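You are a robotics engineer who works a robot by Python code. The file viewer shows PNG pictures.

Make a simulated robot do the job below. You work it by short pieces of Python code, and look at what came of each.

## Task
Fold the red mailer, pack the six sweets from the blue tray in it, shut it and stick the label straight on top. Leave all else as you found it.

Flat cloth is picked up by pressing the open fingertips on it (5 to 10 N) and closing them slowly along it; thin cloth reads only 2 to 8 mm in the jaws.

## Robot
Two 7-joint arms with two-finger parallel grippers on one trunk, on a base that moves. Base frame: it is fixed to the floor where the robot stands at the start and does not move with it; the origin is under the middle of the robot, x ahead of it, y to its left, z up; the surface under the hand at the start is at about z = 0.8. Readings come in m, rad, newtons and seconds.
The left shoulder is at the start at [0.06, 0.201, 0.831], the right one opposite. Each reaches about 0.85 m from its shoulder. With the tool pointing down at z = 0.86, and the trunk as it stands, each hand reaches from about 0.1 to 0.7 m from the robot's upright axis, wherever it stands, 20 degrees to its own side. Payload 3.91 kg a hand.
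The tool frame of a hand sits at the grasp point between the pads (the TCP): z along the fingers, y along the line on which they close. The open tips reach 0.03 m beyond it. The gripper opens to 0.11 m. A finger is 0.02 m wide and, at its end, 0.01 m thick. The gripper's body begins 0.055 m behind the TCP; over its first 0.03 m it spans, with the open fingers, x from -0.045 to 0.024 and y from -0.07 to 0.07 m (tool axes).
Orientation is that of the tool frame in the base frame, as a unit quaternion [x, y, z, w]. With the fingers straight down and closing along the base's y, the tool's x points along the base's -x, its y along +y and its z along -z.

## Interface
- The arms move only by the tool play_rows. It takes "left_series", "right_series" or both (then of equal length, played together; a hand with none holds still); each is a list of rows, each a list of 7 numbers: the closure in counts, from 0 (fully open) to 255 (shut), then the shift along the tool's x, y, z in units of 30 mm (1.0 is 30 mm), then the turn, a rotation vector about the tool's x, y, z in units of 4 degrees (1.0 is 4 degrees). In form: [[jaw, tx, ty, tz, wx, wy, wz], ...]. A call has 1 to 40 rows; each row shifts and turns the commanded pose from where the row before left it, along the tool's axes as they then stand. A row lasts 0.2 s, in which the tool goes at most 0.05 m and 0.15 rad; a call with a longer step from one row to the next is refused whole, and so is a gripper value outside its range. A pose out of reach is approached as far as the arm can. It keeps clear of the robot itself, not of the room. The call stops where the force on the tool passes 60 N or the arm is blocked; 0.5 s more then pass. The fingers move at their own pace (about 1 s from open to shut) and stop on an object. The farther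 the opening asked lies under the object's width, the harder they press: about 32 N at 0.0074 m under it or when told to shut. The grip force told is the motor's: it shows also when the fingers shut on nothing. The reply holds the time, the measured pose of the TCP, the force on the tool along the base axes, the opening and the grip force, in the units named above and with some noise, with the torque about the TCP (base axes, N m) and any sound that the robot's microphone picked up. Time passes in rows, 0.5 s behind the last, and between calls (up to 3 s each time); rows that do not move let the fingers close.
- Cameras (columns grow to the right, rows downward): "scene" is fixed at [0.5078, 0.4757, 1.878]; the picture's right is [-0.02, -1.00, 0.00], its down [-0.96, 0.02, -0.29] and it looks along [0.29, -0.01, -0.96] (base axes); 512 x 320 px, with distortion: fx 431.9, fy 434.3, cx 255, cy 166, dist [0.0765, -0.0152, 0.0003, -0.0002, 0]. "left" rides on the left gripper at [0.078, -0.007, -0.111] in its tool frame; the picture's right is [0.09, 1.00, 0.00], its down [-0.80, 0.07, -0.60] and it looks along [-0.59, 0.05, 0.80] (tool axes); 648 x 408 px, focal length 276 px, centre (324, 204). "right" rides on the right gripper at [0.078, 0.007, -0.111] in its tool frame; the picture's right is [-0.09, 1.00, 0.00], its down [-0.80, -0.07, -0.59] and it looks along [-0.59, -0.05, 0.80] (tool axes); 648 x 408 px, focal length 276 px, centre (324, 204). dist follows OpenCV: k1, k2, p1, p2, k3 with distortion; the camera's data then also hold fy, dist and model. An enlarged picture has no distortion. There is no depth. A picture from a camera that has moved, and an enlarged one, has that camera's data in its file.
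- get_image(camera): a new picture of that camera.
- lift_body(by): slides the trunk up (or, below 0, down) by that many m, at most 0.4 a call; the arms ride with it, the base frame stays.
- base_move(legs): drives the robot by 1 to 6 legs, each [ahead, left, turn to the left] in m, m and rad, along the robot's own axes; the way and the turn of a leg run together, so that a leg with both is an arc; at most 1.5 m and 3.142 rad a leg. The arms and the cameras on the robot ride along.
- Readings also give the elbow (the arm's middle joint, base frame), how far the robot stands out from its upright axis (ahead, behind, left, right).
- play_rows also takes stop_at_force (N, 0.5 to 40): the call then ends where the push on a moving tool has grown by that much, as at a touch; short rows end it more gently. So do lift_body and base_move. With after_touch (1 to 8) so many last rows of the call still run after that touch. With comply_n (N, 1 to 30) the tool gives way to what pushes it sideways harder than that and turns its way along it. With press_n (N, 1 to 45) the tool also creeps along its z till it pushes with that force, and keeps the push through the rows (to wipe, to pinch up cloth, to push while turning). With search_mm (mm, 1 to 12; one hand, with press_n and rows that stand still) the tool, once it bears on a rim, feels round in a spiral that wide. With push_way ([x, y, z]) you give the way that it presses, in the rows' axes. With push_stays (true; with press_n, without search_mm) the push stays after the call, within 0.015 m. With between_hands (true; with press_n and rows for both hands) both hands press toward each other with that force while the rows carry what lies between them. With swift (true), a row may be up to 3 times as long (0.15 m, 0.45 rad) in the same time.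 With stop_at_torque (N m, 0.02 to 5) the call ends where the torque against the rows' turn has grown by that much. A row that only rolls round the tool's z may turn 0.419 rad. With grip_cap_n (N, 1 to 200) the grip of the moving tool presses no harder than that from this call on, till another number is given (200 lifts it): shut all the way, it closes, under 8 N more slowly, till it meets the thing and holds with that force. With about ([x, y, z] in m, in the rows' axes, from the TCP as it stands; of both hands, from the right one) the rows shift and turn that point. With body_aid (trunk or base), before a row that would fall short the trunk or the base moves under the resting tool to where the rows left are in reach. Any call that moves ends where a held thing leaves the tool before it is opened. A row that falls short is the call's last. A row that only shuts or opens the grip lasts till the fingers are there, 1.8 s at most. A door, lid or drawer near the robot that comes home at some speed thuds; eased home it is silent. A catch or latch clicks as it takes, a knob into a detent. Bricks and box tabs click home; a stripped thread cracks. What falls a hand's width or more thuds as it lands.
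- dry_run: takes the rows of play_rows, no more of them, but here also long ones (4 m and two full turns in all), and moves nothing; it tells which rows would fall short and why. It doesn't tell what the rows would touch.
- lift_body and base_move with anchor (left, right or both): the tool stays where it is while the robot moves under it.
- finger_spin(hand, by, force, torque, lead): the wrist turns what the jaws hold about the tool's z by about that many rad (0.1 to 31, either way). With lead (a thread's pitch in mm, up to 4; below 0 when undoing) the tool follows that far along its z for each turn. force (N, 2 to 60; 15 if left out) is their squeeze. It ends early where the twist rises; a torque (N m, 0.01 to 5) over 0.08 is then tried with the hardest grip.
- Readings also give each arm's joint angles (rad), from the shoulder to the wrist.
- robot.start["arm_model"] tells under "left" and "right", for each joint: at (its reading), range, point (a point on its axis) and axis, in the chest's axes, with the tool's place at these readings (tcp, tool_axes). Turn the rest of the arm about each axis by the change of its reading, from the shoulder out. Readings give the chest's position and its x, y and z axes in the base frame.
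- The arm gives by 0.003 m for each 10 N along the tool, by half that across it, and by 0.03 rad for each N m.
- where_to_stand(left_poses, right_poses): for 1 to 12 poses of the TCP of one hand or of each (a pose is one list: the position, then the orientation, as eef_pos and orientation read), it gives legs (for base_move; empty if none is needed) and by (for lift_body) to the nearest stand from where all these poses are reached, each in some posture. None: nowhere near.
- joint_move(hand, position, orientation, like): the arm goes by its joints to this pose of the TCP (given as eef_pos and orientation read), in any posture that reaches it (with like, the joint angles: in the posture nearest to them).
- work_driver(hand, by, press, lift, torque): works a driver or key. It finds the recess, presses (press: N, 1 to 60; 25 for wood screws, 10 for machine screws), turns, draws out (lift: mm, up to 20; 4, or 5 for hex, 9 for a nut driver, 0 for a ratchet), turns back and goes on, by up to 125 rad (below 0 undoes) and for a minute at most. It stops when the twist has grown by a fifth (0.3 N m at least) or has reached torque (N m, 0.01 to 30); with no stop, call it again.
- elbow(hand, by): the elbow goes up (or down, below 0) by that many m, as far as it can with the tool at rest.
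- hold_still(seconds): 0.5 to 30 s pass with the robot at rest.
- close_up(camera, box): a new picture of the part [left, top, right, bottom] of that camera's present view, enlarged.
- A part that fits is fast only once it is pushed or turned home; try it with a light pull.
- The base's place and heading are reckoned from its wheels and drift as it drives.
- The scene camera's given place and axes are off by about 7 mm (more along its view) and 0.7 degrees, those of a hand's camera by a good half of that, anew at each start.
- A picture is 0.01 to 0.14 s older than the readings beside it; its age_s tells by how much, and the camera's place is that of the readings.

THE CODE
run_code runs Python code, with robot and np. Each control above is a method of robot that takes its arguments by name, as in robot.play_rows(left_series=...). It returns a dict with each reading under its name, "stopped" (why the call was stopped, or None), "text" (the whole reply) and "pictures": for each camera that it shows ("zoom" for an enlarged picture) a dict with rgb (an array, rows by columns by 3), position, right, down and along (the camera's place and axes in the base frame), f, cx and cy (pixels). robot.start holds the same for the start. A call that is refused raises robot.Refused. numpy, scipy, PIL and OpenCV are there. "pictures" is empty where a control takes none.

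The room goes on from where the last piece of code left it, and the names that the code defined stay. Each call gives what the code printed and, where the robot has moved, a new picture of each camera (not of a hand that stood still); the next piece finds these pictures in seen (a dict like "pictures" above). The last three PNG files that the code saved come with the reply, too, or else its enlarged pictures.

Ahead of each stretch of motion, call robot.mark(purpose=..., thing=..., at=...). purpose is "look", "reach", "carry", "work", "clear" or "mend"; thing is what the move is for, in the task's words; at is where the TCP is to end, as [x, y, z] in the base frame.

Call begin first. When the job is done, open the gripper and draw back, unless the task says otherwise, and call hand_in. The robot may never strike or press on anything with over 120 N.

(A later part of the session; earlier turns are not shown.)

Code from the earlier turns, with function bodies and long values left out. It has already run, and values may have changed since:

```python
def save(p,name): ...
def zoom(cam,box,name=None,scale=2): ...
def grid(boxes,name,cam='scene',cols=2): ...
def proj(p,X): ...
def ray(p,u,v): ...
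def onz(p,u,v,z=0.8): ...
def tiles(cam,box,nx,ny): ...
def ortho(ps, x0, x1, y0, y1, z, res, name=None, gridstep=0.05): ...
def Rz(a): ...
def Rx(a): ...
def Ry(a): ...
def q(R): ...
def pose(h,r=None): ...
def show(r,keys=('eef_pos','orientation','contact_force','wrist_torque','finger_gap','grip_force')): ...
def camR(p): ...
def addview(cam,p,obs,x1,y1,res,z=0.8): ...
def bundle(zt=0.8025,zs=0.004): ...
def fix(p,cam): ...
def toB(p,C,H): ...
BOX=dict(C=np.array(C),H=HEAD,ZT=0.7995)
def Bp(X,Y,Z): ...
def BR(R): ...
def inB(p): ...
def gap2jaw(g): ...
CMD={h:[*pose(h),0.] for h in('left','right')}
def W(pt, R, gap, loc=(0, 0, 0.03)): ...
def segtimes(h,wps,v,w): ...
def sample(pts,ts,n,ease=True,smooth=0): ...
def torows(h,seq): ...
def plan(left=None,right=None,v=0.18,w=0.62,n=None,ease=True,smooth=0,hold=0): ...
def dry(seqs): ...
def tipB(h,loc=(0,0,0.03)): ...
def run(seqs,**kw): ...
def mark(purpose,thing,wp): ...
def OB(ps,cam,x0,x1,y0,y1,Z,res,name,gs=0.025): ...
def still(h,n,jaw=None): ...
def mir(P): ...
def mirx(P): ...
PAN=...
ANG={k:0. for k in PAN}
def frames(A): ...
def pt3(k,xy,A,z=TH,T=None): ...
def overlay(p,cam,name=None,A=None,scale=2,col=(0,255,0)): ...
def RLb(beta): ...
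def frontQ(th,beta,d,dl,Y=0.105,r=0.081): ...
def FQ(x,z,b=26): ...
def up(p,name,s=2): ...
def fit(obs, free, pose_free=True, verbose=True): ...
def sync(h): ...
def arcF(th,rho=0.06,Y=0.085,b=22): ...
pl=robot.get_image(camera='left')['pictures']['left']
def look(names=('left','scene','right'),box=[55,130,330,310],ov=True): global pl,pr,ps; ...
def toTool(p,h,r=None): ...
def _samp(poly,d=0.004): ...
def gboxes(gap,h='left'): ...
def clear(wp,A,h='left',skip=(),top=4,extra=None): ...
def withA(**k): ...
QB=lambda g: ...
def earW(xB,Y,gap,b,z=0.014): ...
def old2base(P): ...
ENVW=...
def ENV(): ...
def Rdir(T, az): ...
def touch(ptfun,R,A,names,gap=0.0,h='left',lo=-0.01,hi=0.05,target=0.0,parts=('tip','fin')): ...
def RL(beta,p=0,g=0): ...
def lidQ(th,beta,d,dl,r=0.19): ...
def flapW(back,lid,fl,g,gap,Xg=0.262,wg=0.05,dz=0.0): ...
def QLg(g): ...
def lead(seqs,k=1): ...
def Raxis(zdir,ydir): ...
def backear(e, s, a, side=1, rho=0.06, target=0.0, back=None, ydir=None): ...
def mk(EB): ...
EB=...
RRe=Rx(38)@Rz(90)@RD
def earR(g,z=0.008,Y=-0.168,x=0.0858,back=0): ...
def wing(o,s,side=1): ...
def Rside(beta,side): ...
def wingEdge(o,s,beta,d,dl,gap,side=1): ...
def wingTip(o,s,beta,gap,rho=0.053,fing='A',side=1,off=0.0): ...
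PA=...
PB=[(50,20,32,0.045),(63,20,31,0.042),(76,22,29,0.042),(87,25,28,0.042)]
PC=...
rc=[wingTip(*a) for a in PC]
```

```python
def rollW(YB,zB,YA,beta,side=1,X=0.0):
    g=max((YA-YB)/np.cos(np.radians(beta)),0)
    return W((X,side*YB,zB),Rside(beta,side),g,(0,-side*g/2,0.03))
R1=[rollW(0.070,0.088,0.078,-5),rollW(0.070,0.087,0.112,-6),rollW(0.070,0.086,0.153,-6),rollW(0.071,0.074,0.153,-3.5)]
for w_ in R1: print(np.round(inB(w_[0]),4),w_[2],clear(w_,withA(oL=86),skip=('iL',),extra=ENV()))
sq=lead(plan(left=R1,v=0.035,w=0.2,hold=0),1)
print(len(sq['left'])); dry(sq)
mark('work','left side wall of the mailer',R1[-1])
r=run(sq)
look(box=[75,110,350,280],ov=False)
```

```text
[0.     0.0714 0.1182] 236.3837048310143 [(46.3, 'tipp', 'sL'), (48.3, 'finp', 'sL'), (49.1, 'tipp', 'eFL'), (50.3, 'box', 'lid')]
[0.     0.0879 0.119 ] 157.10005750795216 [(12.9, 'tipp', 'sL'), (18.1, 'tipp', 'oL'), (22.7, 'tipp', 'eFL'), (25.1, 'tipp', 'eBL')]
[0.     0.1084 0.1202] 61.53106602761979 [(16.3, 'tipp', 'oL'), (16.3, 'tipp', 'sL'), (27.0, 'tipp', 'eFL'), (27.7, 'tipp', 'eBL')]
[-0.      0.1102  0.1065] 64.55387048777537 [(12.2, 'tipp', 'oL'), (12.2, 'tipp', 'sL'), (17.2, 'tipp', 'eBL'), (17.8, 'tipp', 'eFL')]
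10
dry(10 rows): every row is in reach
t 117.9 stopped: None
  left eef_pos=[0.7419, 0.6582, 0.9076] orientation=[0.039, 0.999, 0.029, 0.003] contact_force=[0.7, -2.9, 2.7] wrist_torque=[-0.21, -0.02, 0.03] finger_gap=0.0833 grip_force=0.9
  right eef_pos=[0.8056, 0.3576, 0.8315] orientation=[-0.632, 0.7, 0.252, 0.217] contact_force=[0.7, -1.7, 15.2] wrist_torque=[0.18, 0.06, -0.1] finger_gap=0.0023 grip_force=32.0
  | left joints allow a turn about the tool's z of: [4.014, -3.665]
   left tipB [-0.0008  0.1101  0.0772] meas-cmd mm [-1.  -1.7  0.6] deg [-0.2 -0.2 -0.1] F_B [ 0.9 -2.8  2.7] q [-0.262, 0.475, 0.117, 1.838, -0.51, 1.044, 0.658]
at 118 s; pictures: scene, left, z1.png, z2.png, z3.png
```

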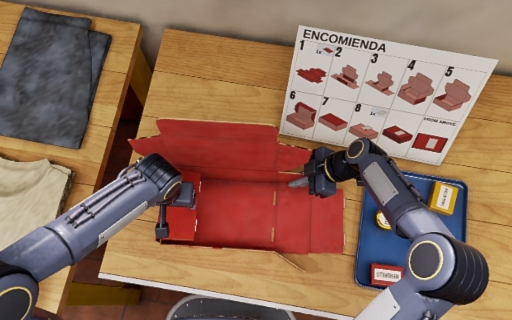

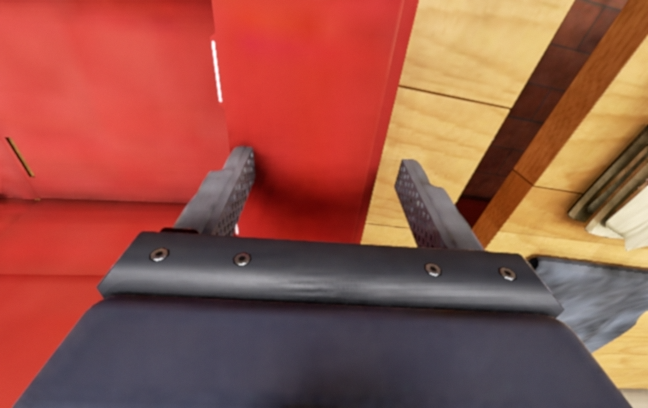

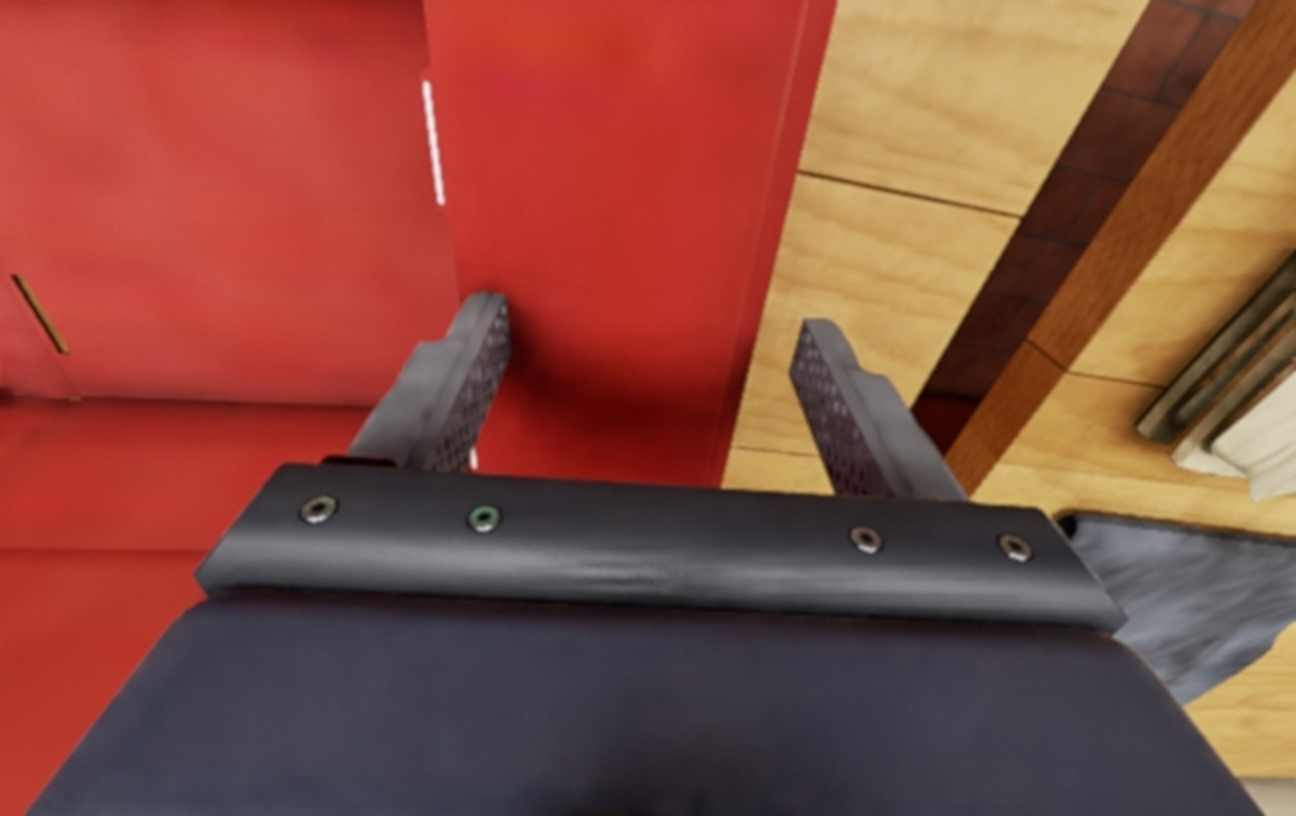

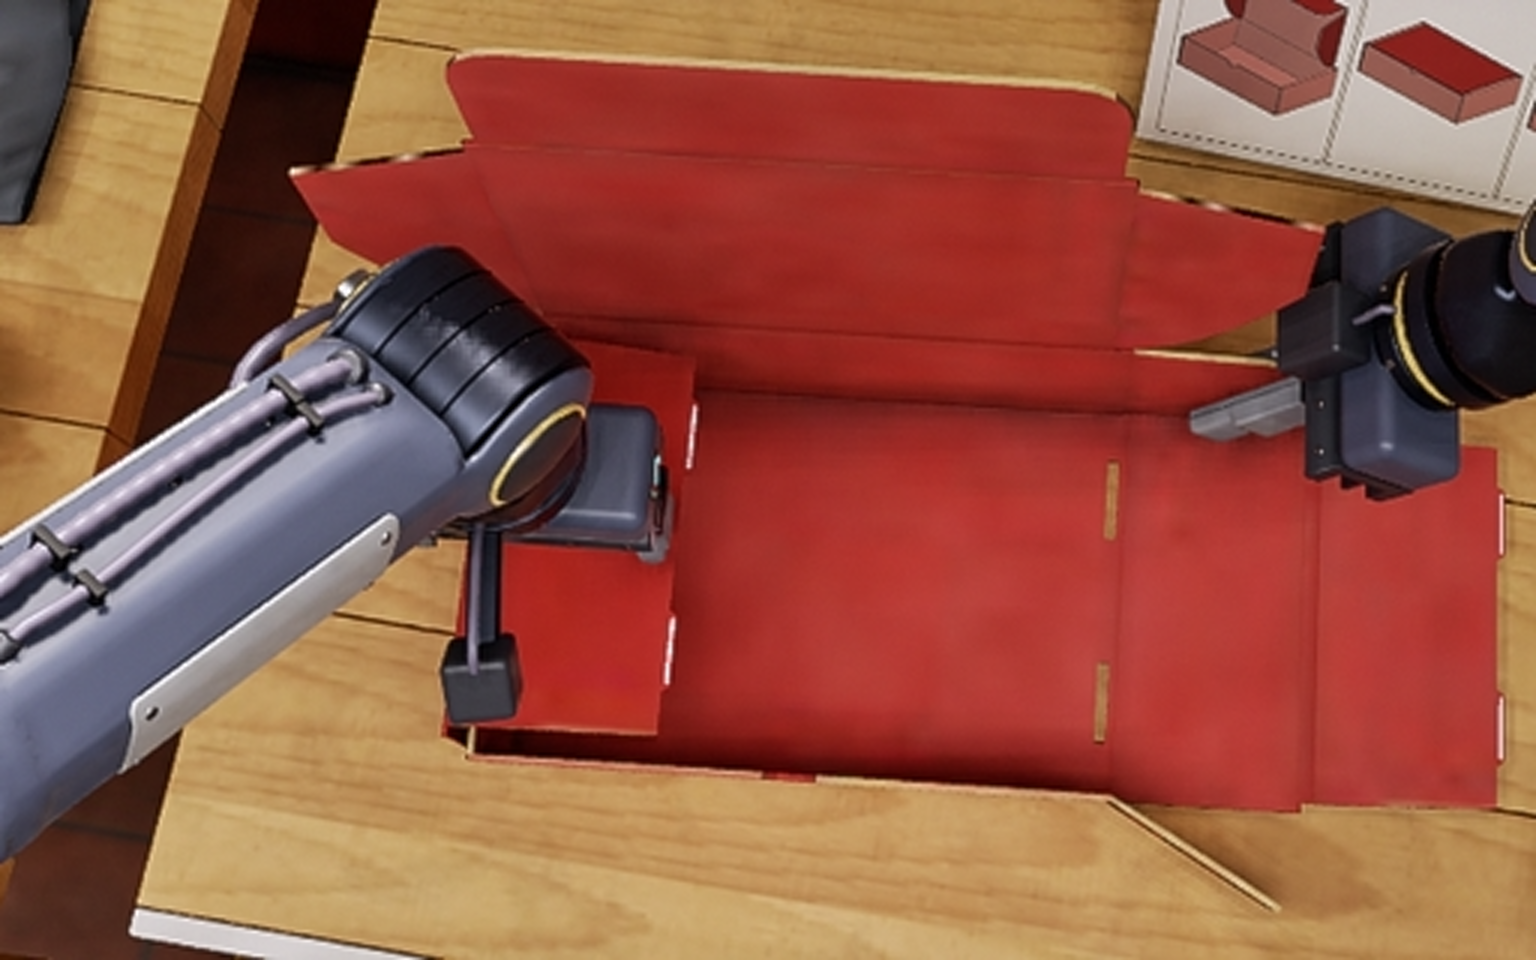

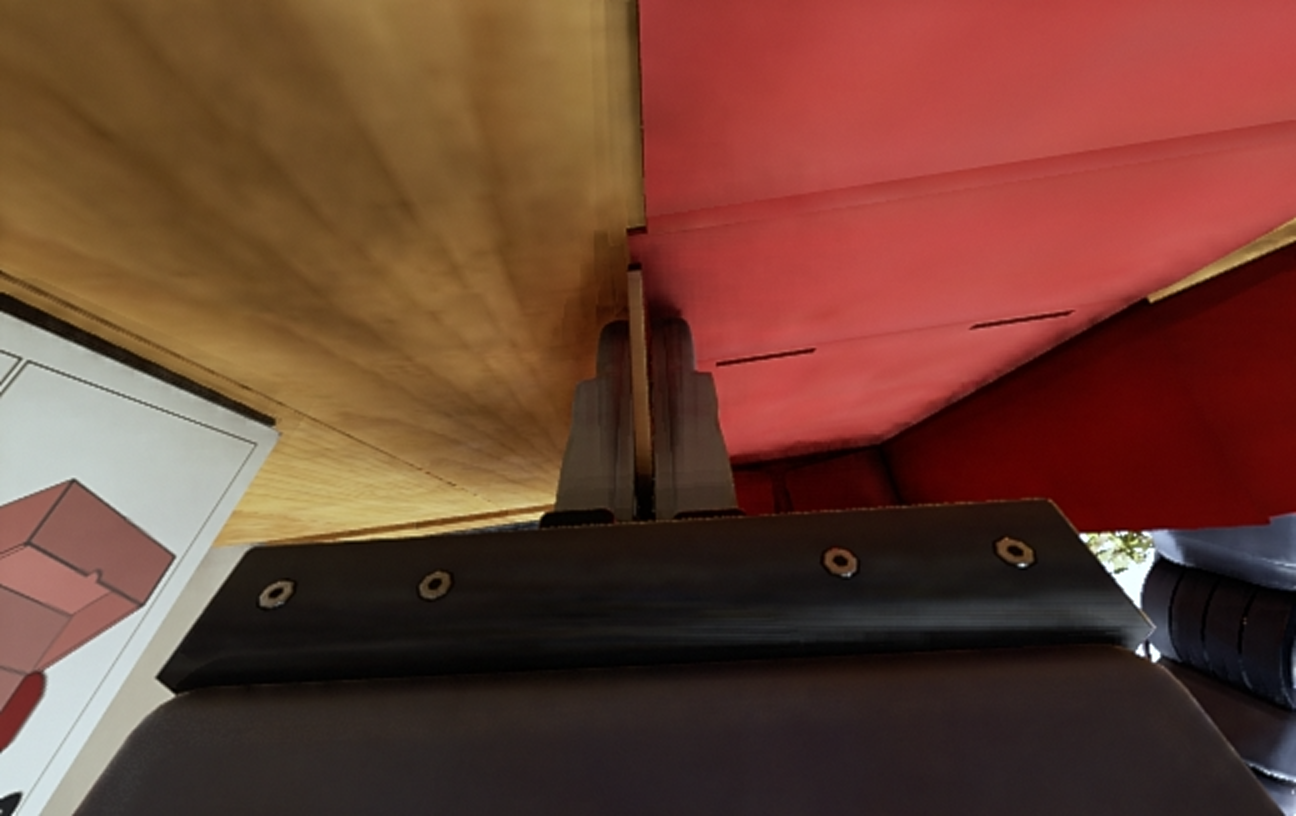

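```python
R2=[rollW(0.075,0.061,0.146,-1.5),rollW(0.081,0.049,0.140,0),rollW(0.090,0.039,0.138,0),rollW(0.102,0.031,0.137,0),rollW(0.115,0.027,0.136,0),rollW(0.1265,0.026,0.1352,0)]
sq=lead(plan(left=R2,v=0.028,w=0.2,hold=1),1)
print(len(sq['left'])); dry(sq)
mark('work','left side wall of the mailer',R2[-1])
r=run(sq)
look(box=[75,110,350,280],ov=False)
```

```text
13
dry(13 rows): every row is in reach
t 120.6 stopped: None
  left eef_pos=[0.7433, 0.6745, 0.8645] orientation=[0.042, 0.999, -0.011, 0.001] contact_force=[-5.0, -13.5, 26.8] wrist_torque=[-0.77, 0.27, -0.12] finger_gap=0.0193 grip_force=28.3
  right eef_pos=[0.8055, 0.3577, 0.8315] orientation=[-0.632, 0.7, 0.251, 0.219] contact_force=[3.1, 0.8, 15.8] wrist_torque=[0.06, 0.03, -0.08] finger_gap=0.0023 grip_force=31.9
  | left joints allow a turn about the tool's z of: [4.014, -3.84]
   left tipB [-0.0006  0.1241  0.034 ] meas-cmd mm [-1.2 -6.   8. ] deg [-1.3 -0.1 -0.4] F_B [ -4.  -13.8  26.8] q [-0.152, 0.511, 0.108, 1.899, -0.49, 0.874, 0.567]
at 121 s; pictures: scene, left, z1.png, z2.png, z3.png
```

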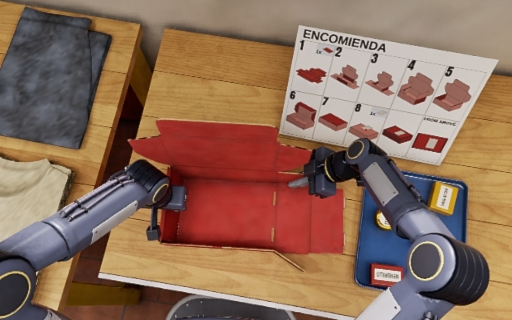

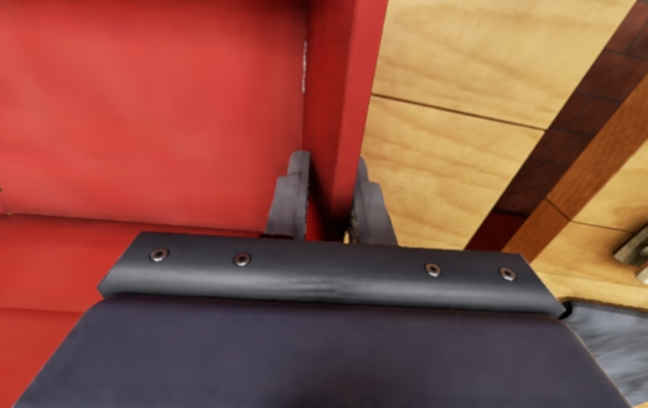

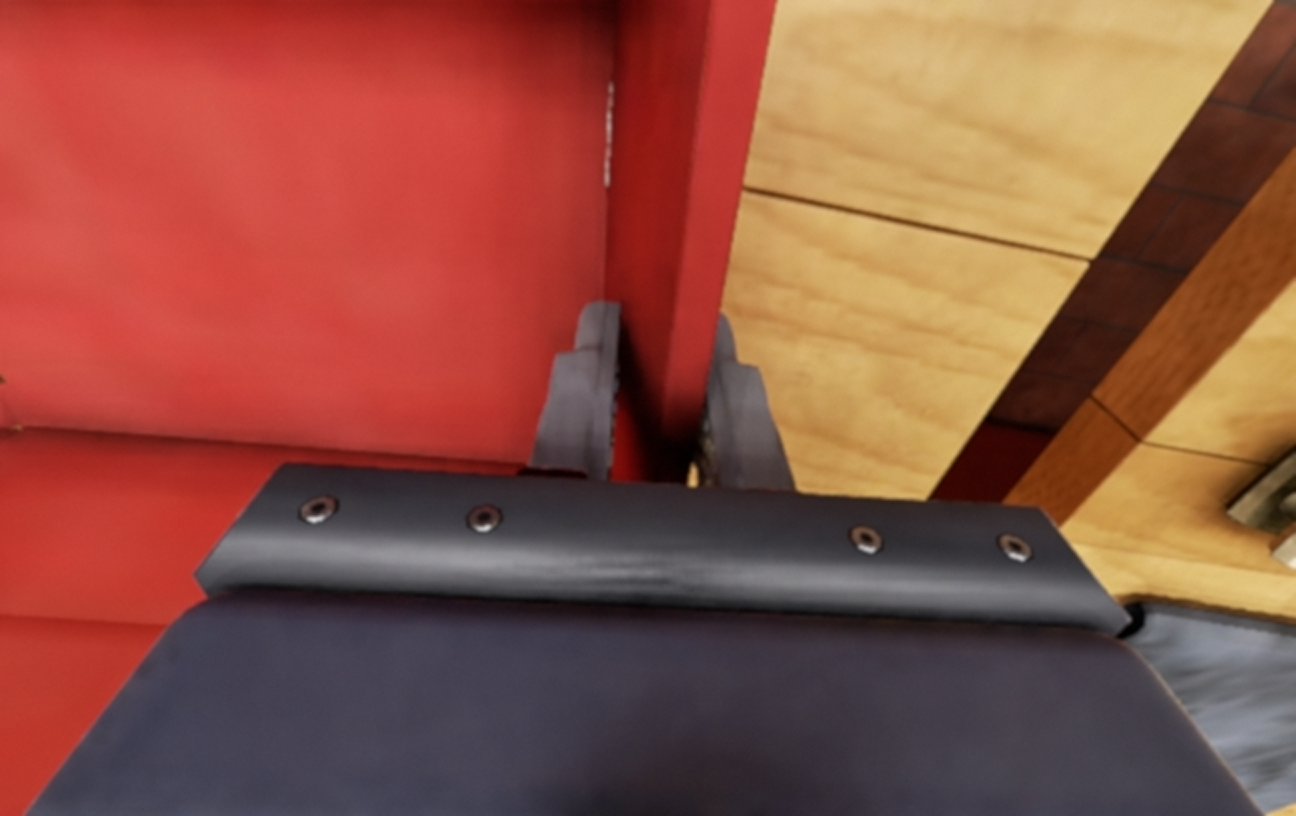

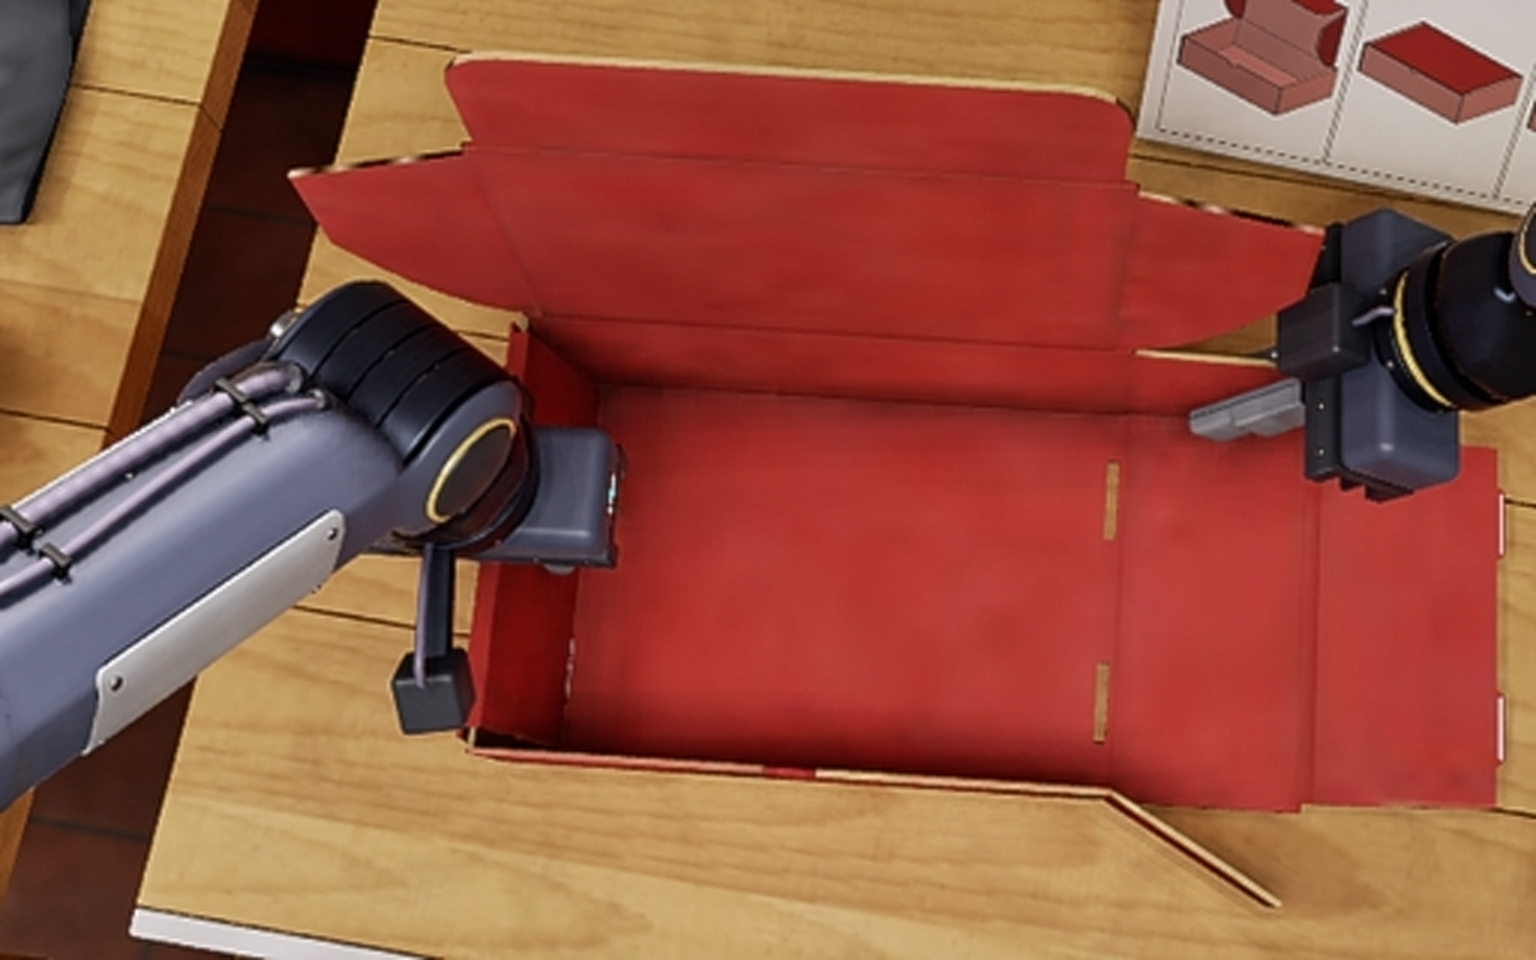

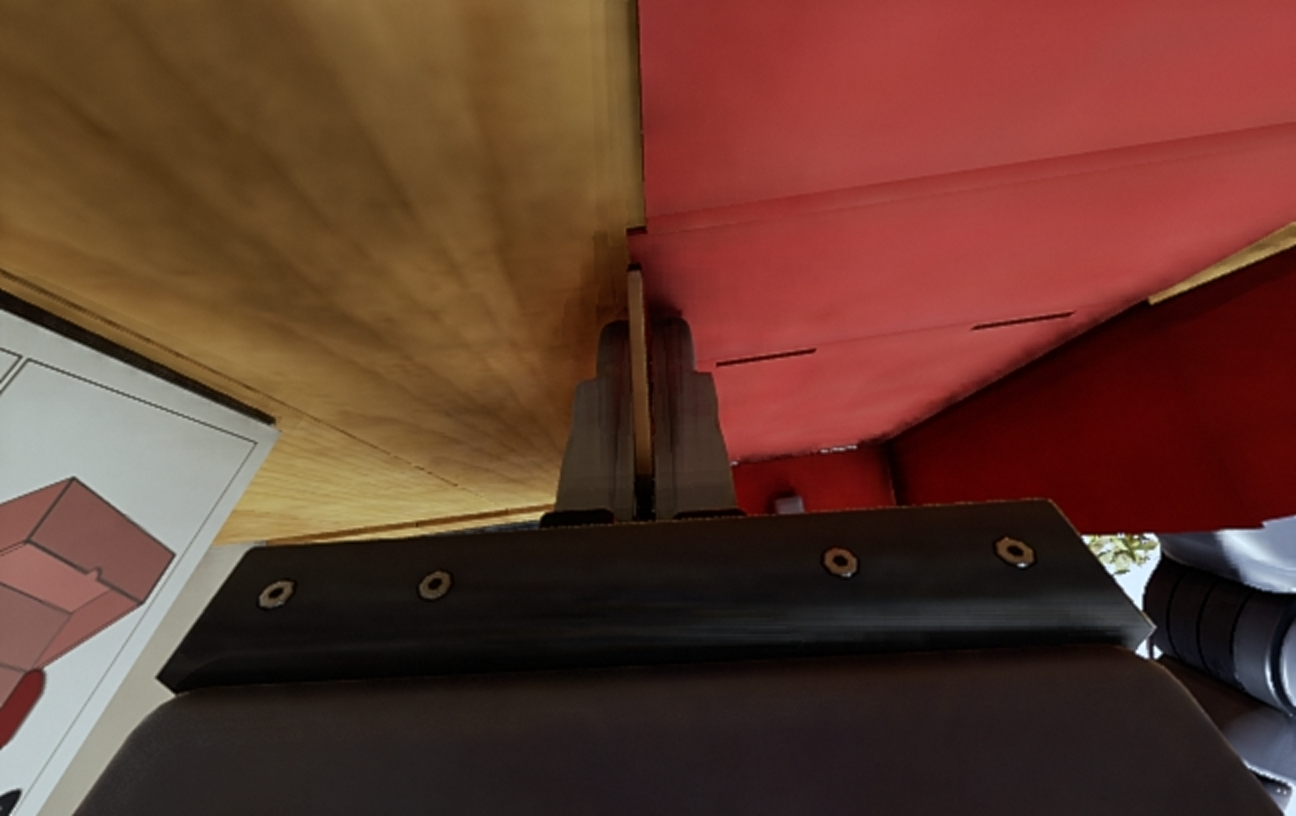

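```python
R3=[W((0,0.1305,0.0355),Rside(0,1),0.006),W((0,0.1305,0.036),Rside(0,1),0.0)]
sq=plan(left=R3,n=3,hold=2)
mark('work','left side wall of the mailer',R3[-1])
r=run(sq)
look(box=[75,110,350,280],ov=False)
```

```text
t 121.8 stopped: None
  left eef_pos=[0.7451, 0.677, 0.8644] orientation=[0.042, 0.999, -0.01, 0.002] contact_force=[0.9, -9.2, 3.9] wrist_torque=[-0.77, 0.11, -0.17] finger_gap=0.0178 grip_force=23.8
  right eef_pos=[0.806, 0.3589, 0.8323] orientation=[-0.631, 0.701, 0.252, 0.218] contact_force=[0.8, 1.6, 14.9] wrist_torque=[0.11, 0.07, -0.14] finger_gap=0.0027 grip_force=32.1
  | left_mean force: [1.16, -9.98, 3.43]
  | right_mean force: [0.3, 1.85, 15.88]
  | left joints allow a turn about the tool's z of: [4.014, -3.84]
   left tipB [0.001  0.1268 0.0339] meas-cmd mm [ 0.6 -3.2 -2.1] deg [-1.2 -0.2 -0.4] F_B [ 1.6 -9.1  3.9] q [-0.152, 0.506, 0.105, 1.901, -0.49, 0.876, 0.564]
at 122 s; pictures: scene, z1.png, z2.png, z3.png
```

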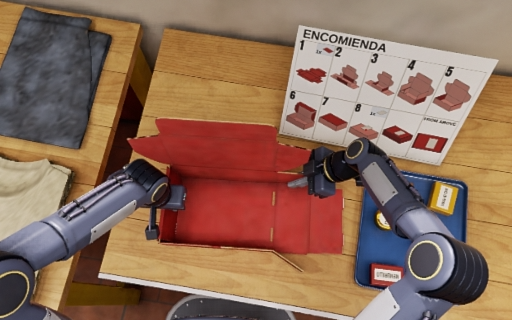

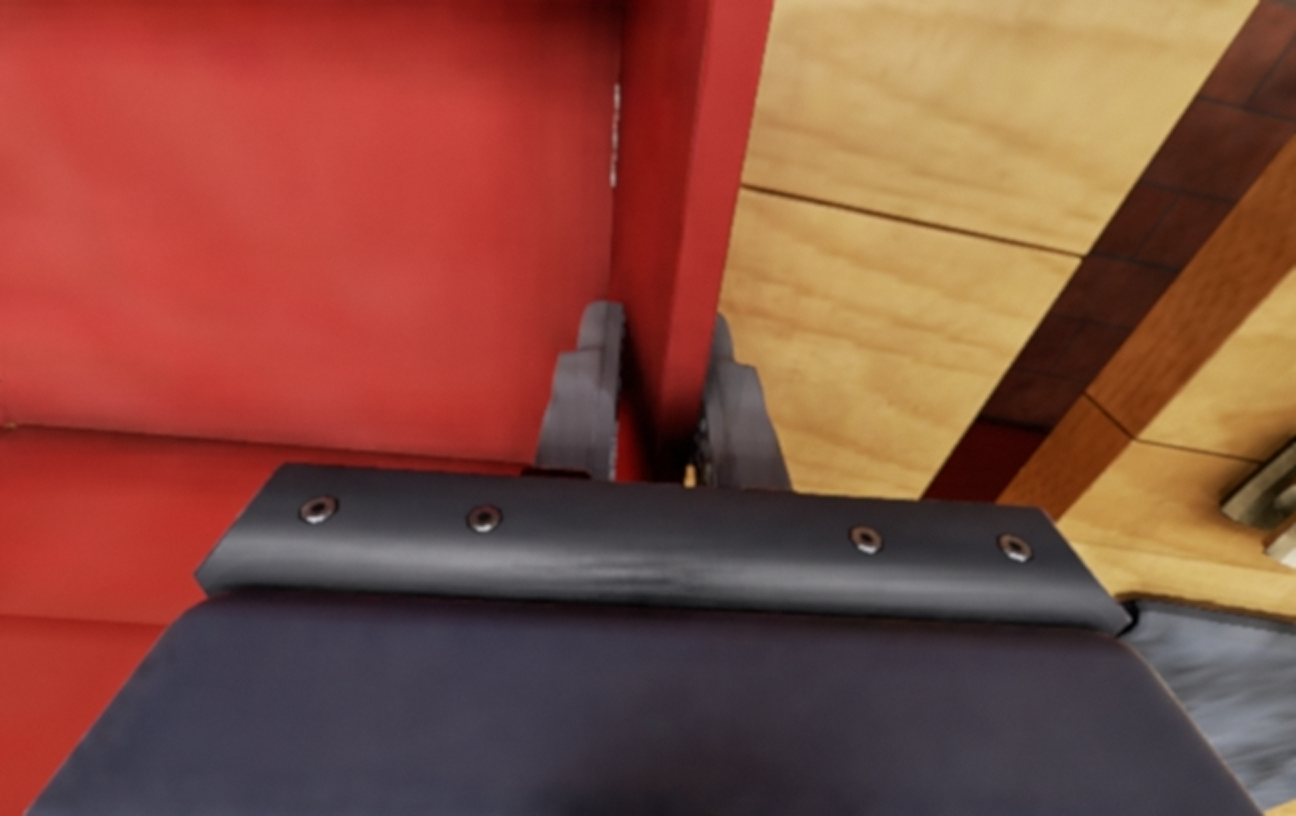

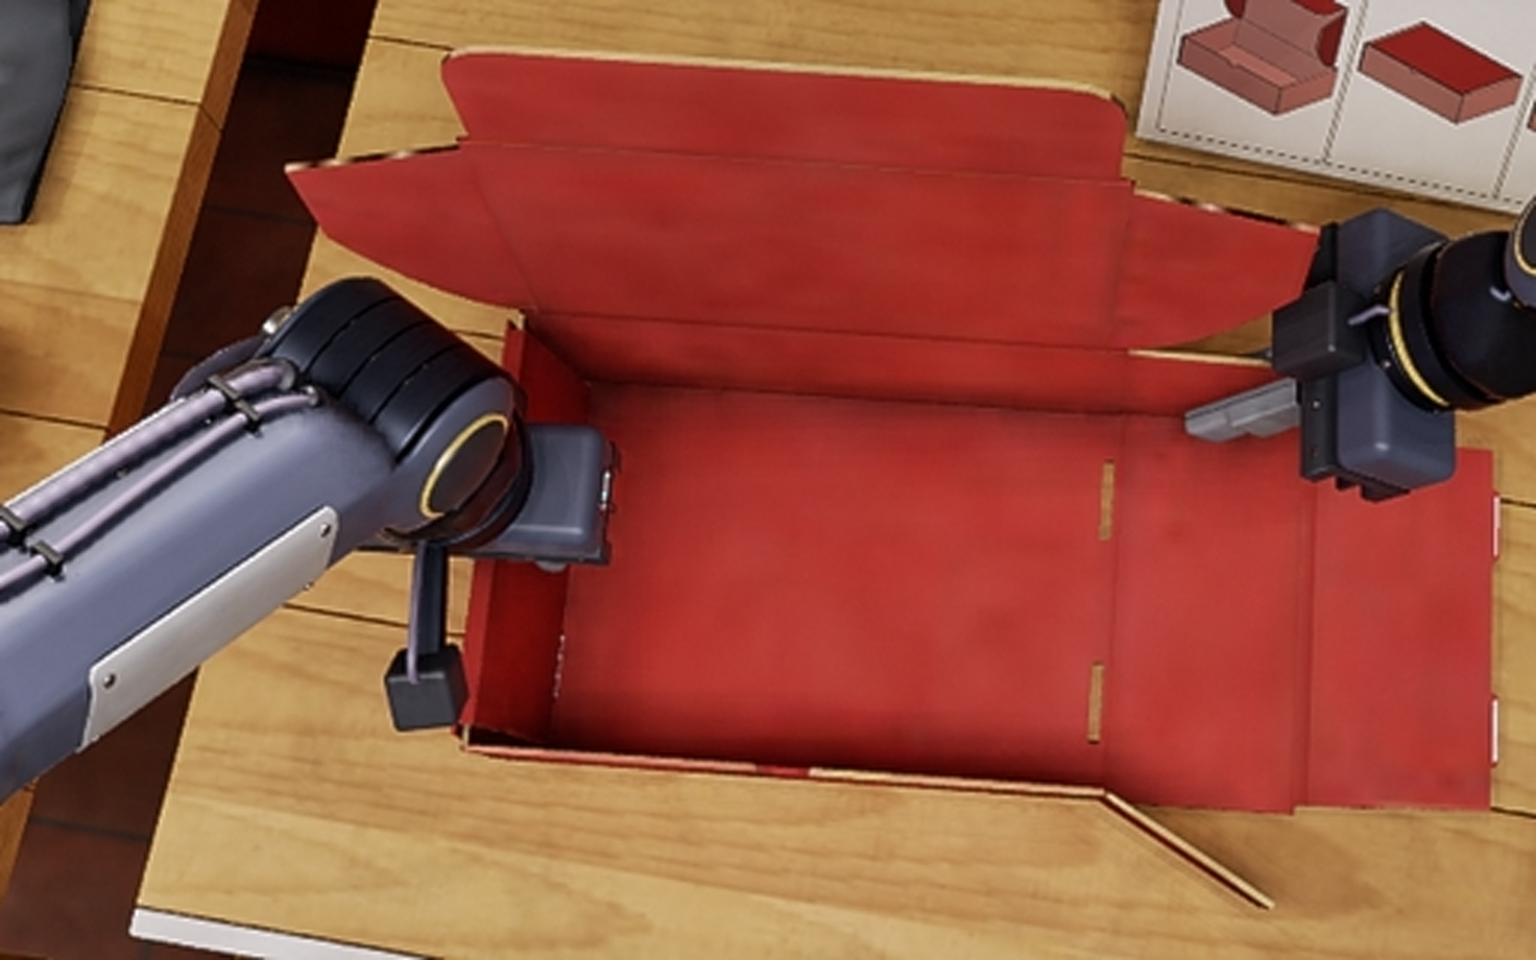

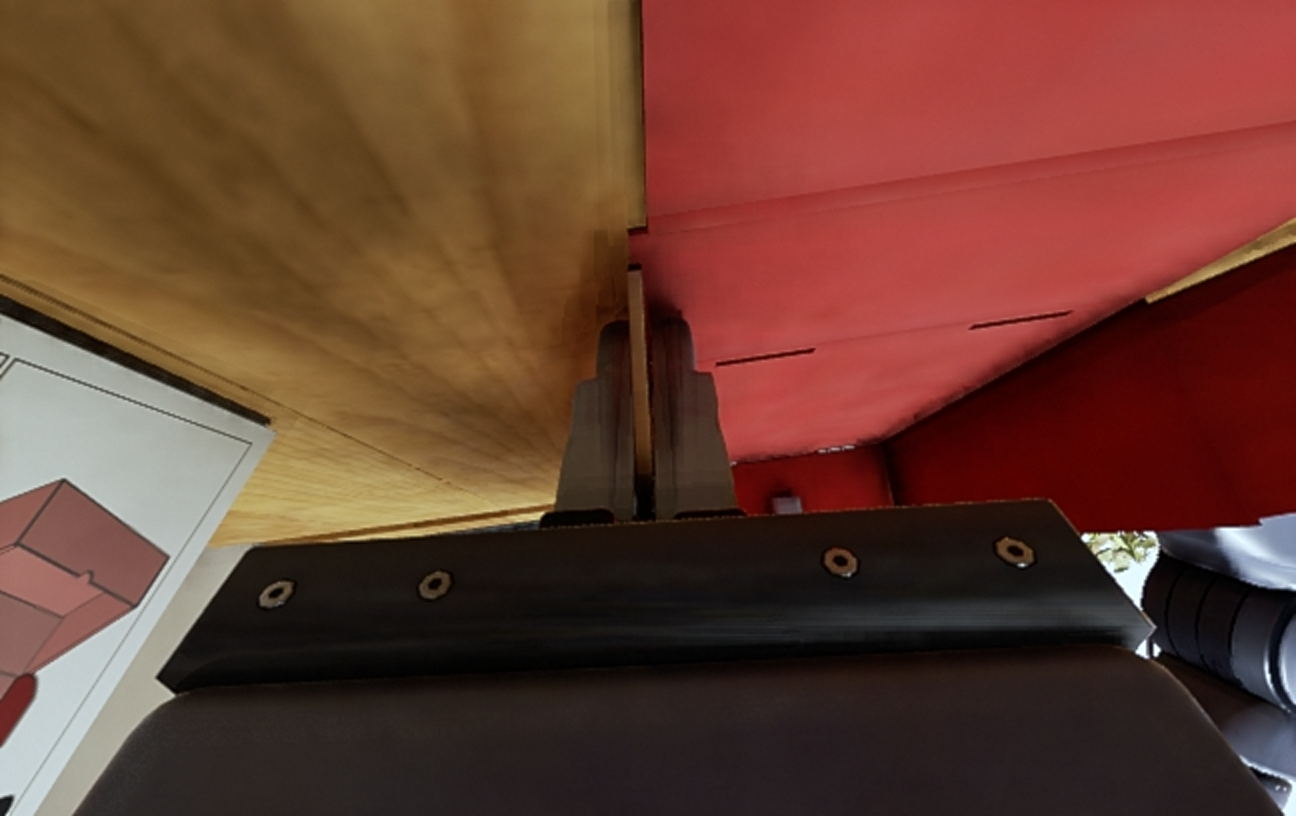

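```python
a=zoom('left',[250,0,420,170],'z1.png',2)
b=zoom('right',[350,180,480,262],'z2.png',2)
c=zoom('scene',[145,160,215,255],'z3.png',2)
print(a['rgb'].shape,b['rgb'].shape,c['rgb'].shape)
pc=toB(fix(pl,'left'),BOX['C'],BOX['H'])
for uv in [(617,85),(613,185),(612,290),(623,20)]:
    print(uv,np.round(onz(pc,uv[0]/2,uv[1]/2,BOX['ZT']+0.003),4))
for uv in [(708,20),(768,20),(668,380),(712,340)]:
    print(uv,np.round(onz(pc,uv[0]/2,uv[1]/2,BOX['ZT']+0.085),4))
```

```text
(408, 648, 3) (408, 648, 3) (320, 512, 3)
(617, 85) [-0.0581  0.1131  0.8035]
(613, 185) [-0.0318  0.1131  0.8035]
(612, 290) [0.0023 0.1142 0.8035]
(623, 20) [-0.0727  0.114   0.8035]
(708, 20) [-0.076   0.1297  0.8855]
(768, 20) [-0.0766  0.1378  0.8855]
(668, 380) [-0.0173  0.1302  0.8855]
(712, 340) [-0.027   0.1376  0.8855]
at 122 s; pictures: z1.png, z2.png, z3.png
```

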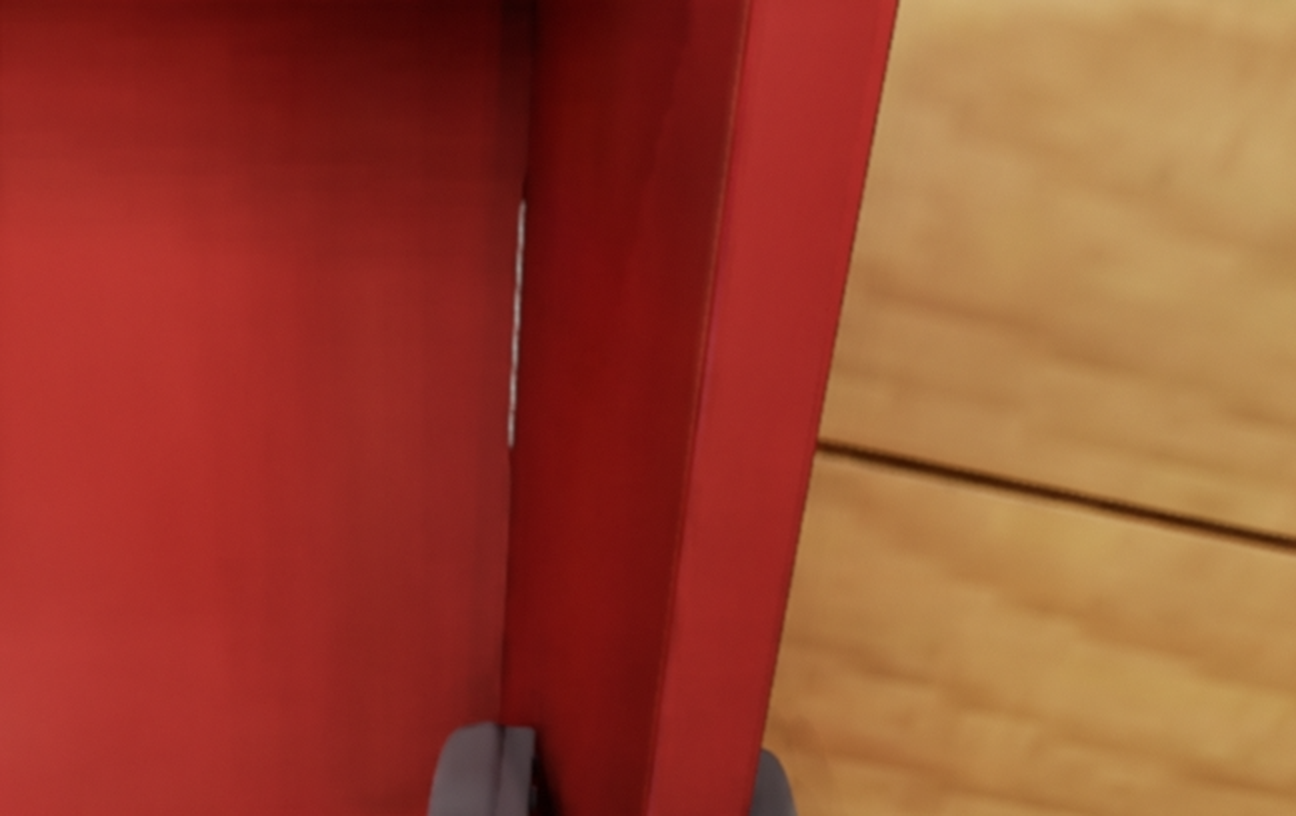

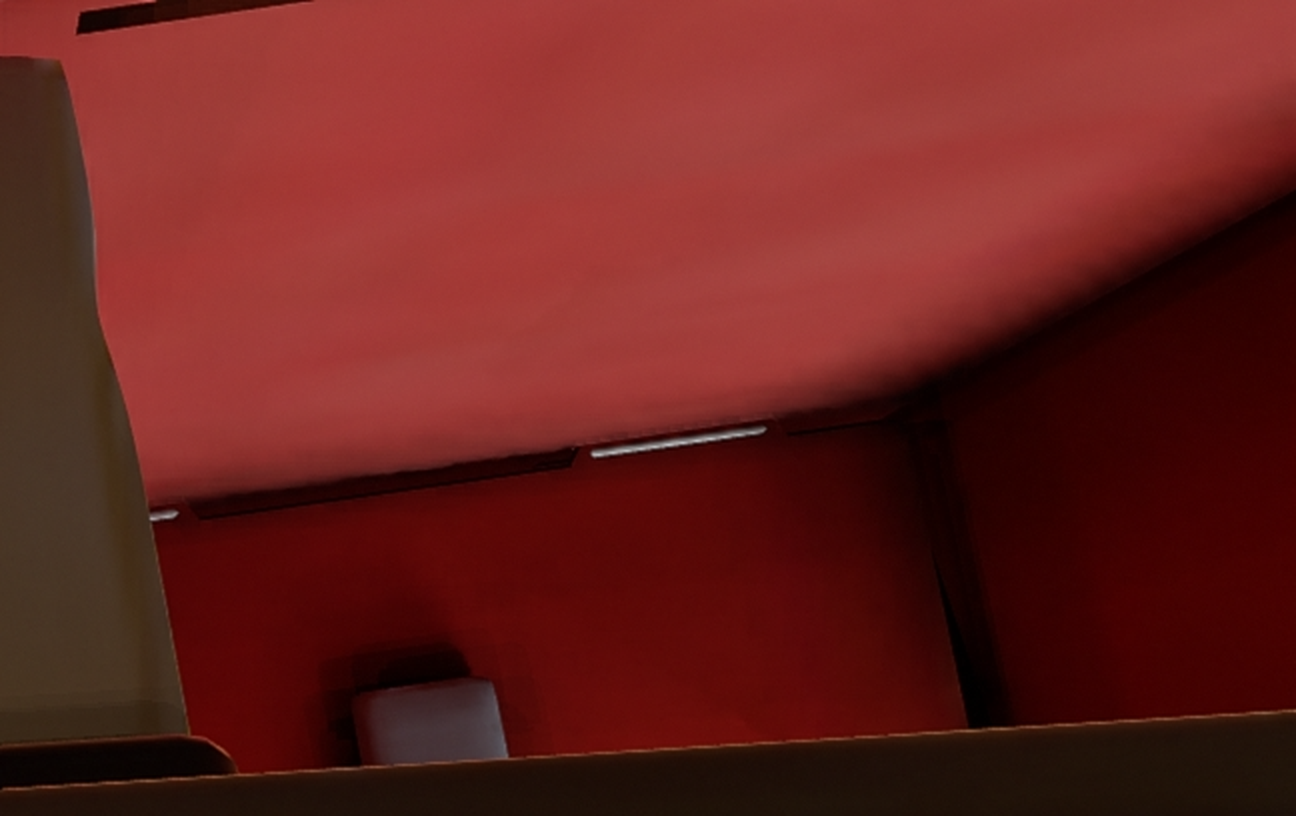

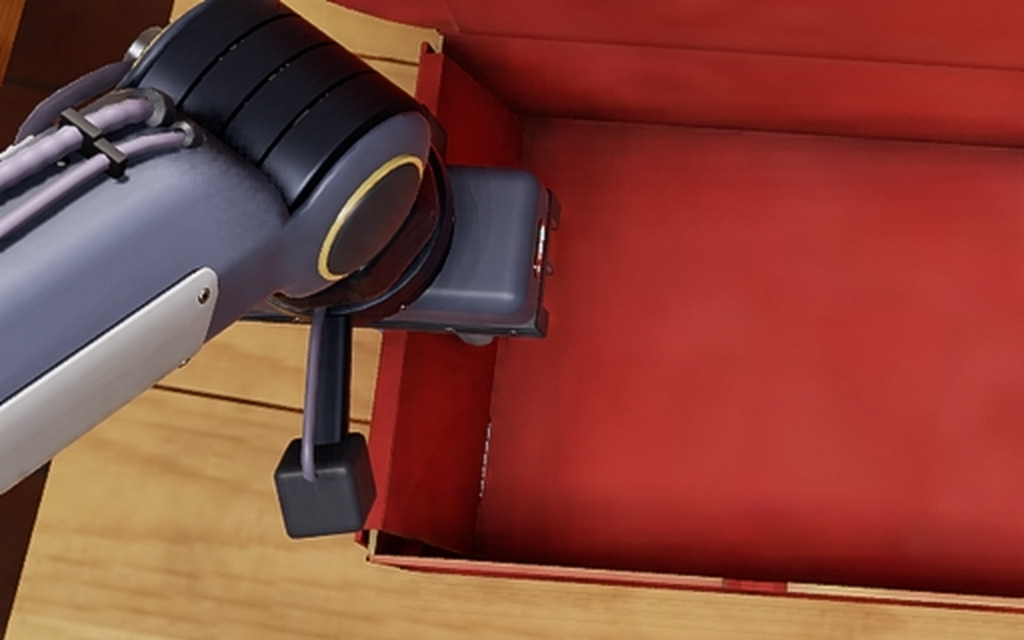

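```python
BOX['C']=BOX['C']+(Rz(BOX['H'])@np.array([0.0005,0.002,0]))[:2]
def sqW(YB,zB,YA,b,side=1,X=0.0,jaw=None):
    g=(YA-YB)*np.cos(np.radians(b))+(0.084-zB)*np.sin(np.radians(b))
    w_=W((X,side*YB,zB),Rside(-b,side),g,(0,-side*g/2,0.03))
    return w_ if jaw is None else (w_[0],w_[1],jaw)
R4=[sqW(0.110,0.034,0.139,0)]
sq=plan(left=R4,n=1); sq['left'][0]=(sq['left'][0][0],sq['left'][0][1],R4[0][2]); sq['left']+= [sq['left'][0]]
R5=[sqW(0.108,0.020,0.139,3),sqW(0.107,0.009,0.138,6),sqW(0.113,0.009,0.136,6),sqW(0.121,0.009,0.135,6,jaw=255)]
for w_ in R5: print(np.round(inB(w_[0]),4),w_[2],clear(w_,withA(oL=90,sL=84,iL=84),skip=('iL',),extra=ENV()))
keep=list(CMD['left']); CMD['left']=list(R4[0])
s2=plan(left=R5,v=0.035,w=0.15,hold=3); CMD['left']=keep
sq['left']+=s2['left']
print([ (np.round(inB(a[0]),4).tolist(),round(a[2])) for a in sq['left']]); dry(sq)
mark('work','left side wall of the mailer',R5[-1])
r=run(sq)
look(box=[75,110,350,280],ov=False)
```

```text
[0.     0.1236 0.0509] 175.4700974716386 [(1.2, 'finp', 'eBL'), (2.6, 'tipp', 'eBL'), (3.1, 'finp', 'eFL'), (4.2, 'finp', 'oL')]
[0.     0.1231 0.0409] 165.35634142836295 [(1.0, 'finp', 'eBL'), (2.7, 'finp', 'eFL'), (3.2, 'finp', 'oL'), (3.2, 'finp', 'sL')]
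[-0.      0.1251  0.0404] 183.80020203337457 [(-1.0, 'finp', 'eBL'), (0.9, 'finp', 'eFL'), (1.2, 'finp', 'oL'), (1.2, 'finp', 'sL')]
[0.     0.1287 0.04  ] 255 [(-9.1, 'finp', 'oL'), (-7.9, 'finp', 'sL'), (-5.1, 'finp', 'eBL'), (-4.5, 'tipp', 'oL')]
[([0.0, 0.1245, 0.064], 188), ([0.0, 0.1245, 0.064], 188), ([-0.0, 0.1243, 0.0609], 185), ([0.0, 0.1238, 0.0547], 179), ([0.0, 0.1235, 0.0489], 174), ([0.0, 0.1232, 0.0438], 168), ([-0.0, 0.1256, 0.0404], 193), ([0.0, 0.1287, 0.04], 255), ([0.0, 0.1287, 0.04], 255), ([0.0, 0.1287, 0.04], 255), ([0.0, 0.1287, 0.04], 255)]
dry(11 rows): every row is in reach
t 124.1 stopped: None
  left eef_pos=[0.7454, 0.6811, 0.8433] orientation=[0.044, 0.999, 0.026, 0.003] contact_force=[-2.4, 1.7, 14.0] wrist_torque=[-2.08, 0.25, -0.12] finger_gap=0.0112 grip_force=32.0
  right eef_pos=[0.8058, 0.3586, 0.8323] orientation=[-0.631, 0.701, 0.252, 0.218] contact_force=[1.6, -1.4, 15.9] wrist_torque=[0.17, 0.06, -0.14] finger_gap=0.0027 grip_force=32.0
  | left_mean force: [-2.54, 2.03, 13.37]
  | right_mean force: [1.28, -0.49, 14.93]
  | left joints allow a turn about the tool's z of: [4.014, -3.665]
   left tipB [0.0005 0.131  0.0128] meas-cmd mm [0.4 0.8 2.8] deg [-3.   0.  -0.7] F_B [-2.5  1.5 14. ] q [-0.201, 0.572, 0.054, 1.908, -0.576, 0.85, 0.646]
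at 124 s; pictures: scene, left, z1.png, z2.png, z3.png
```

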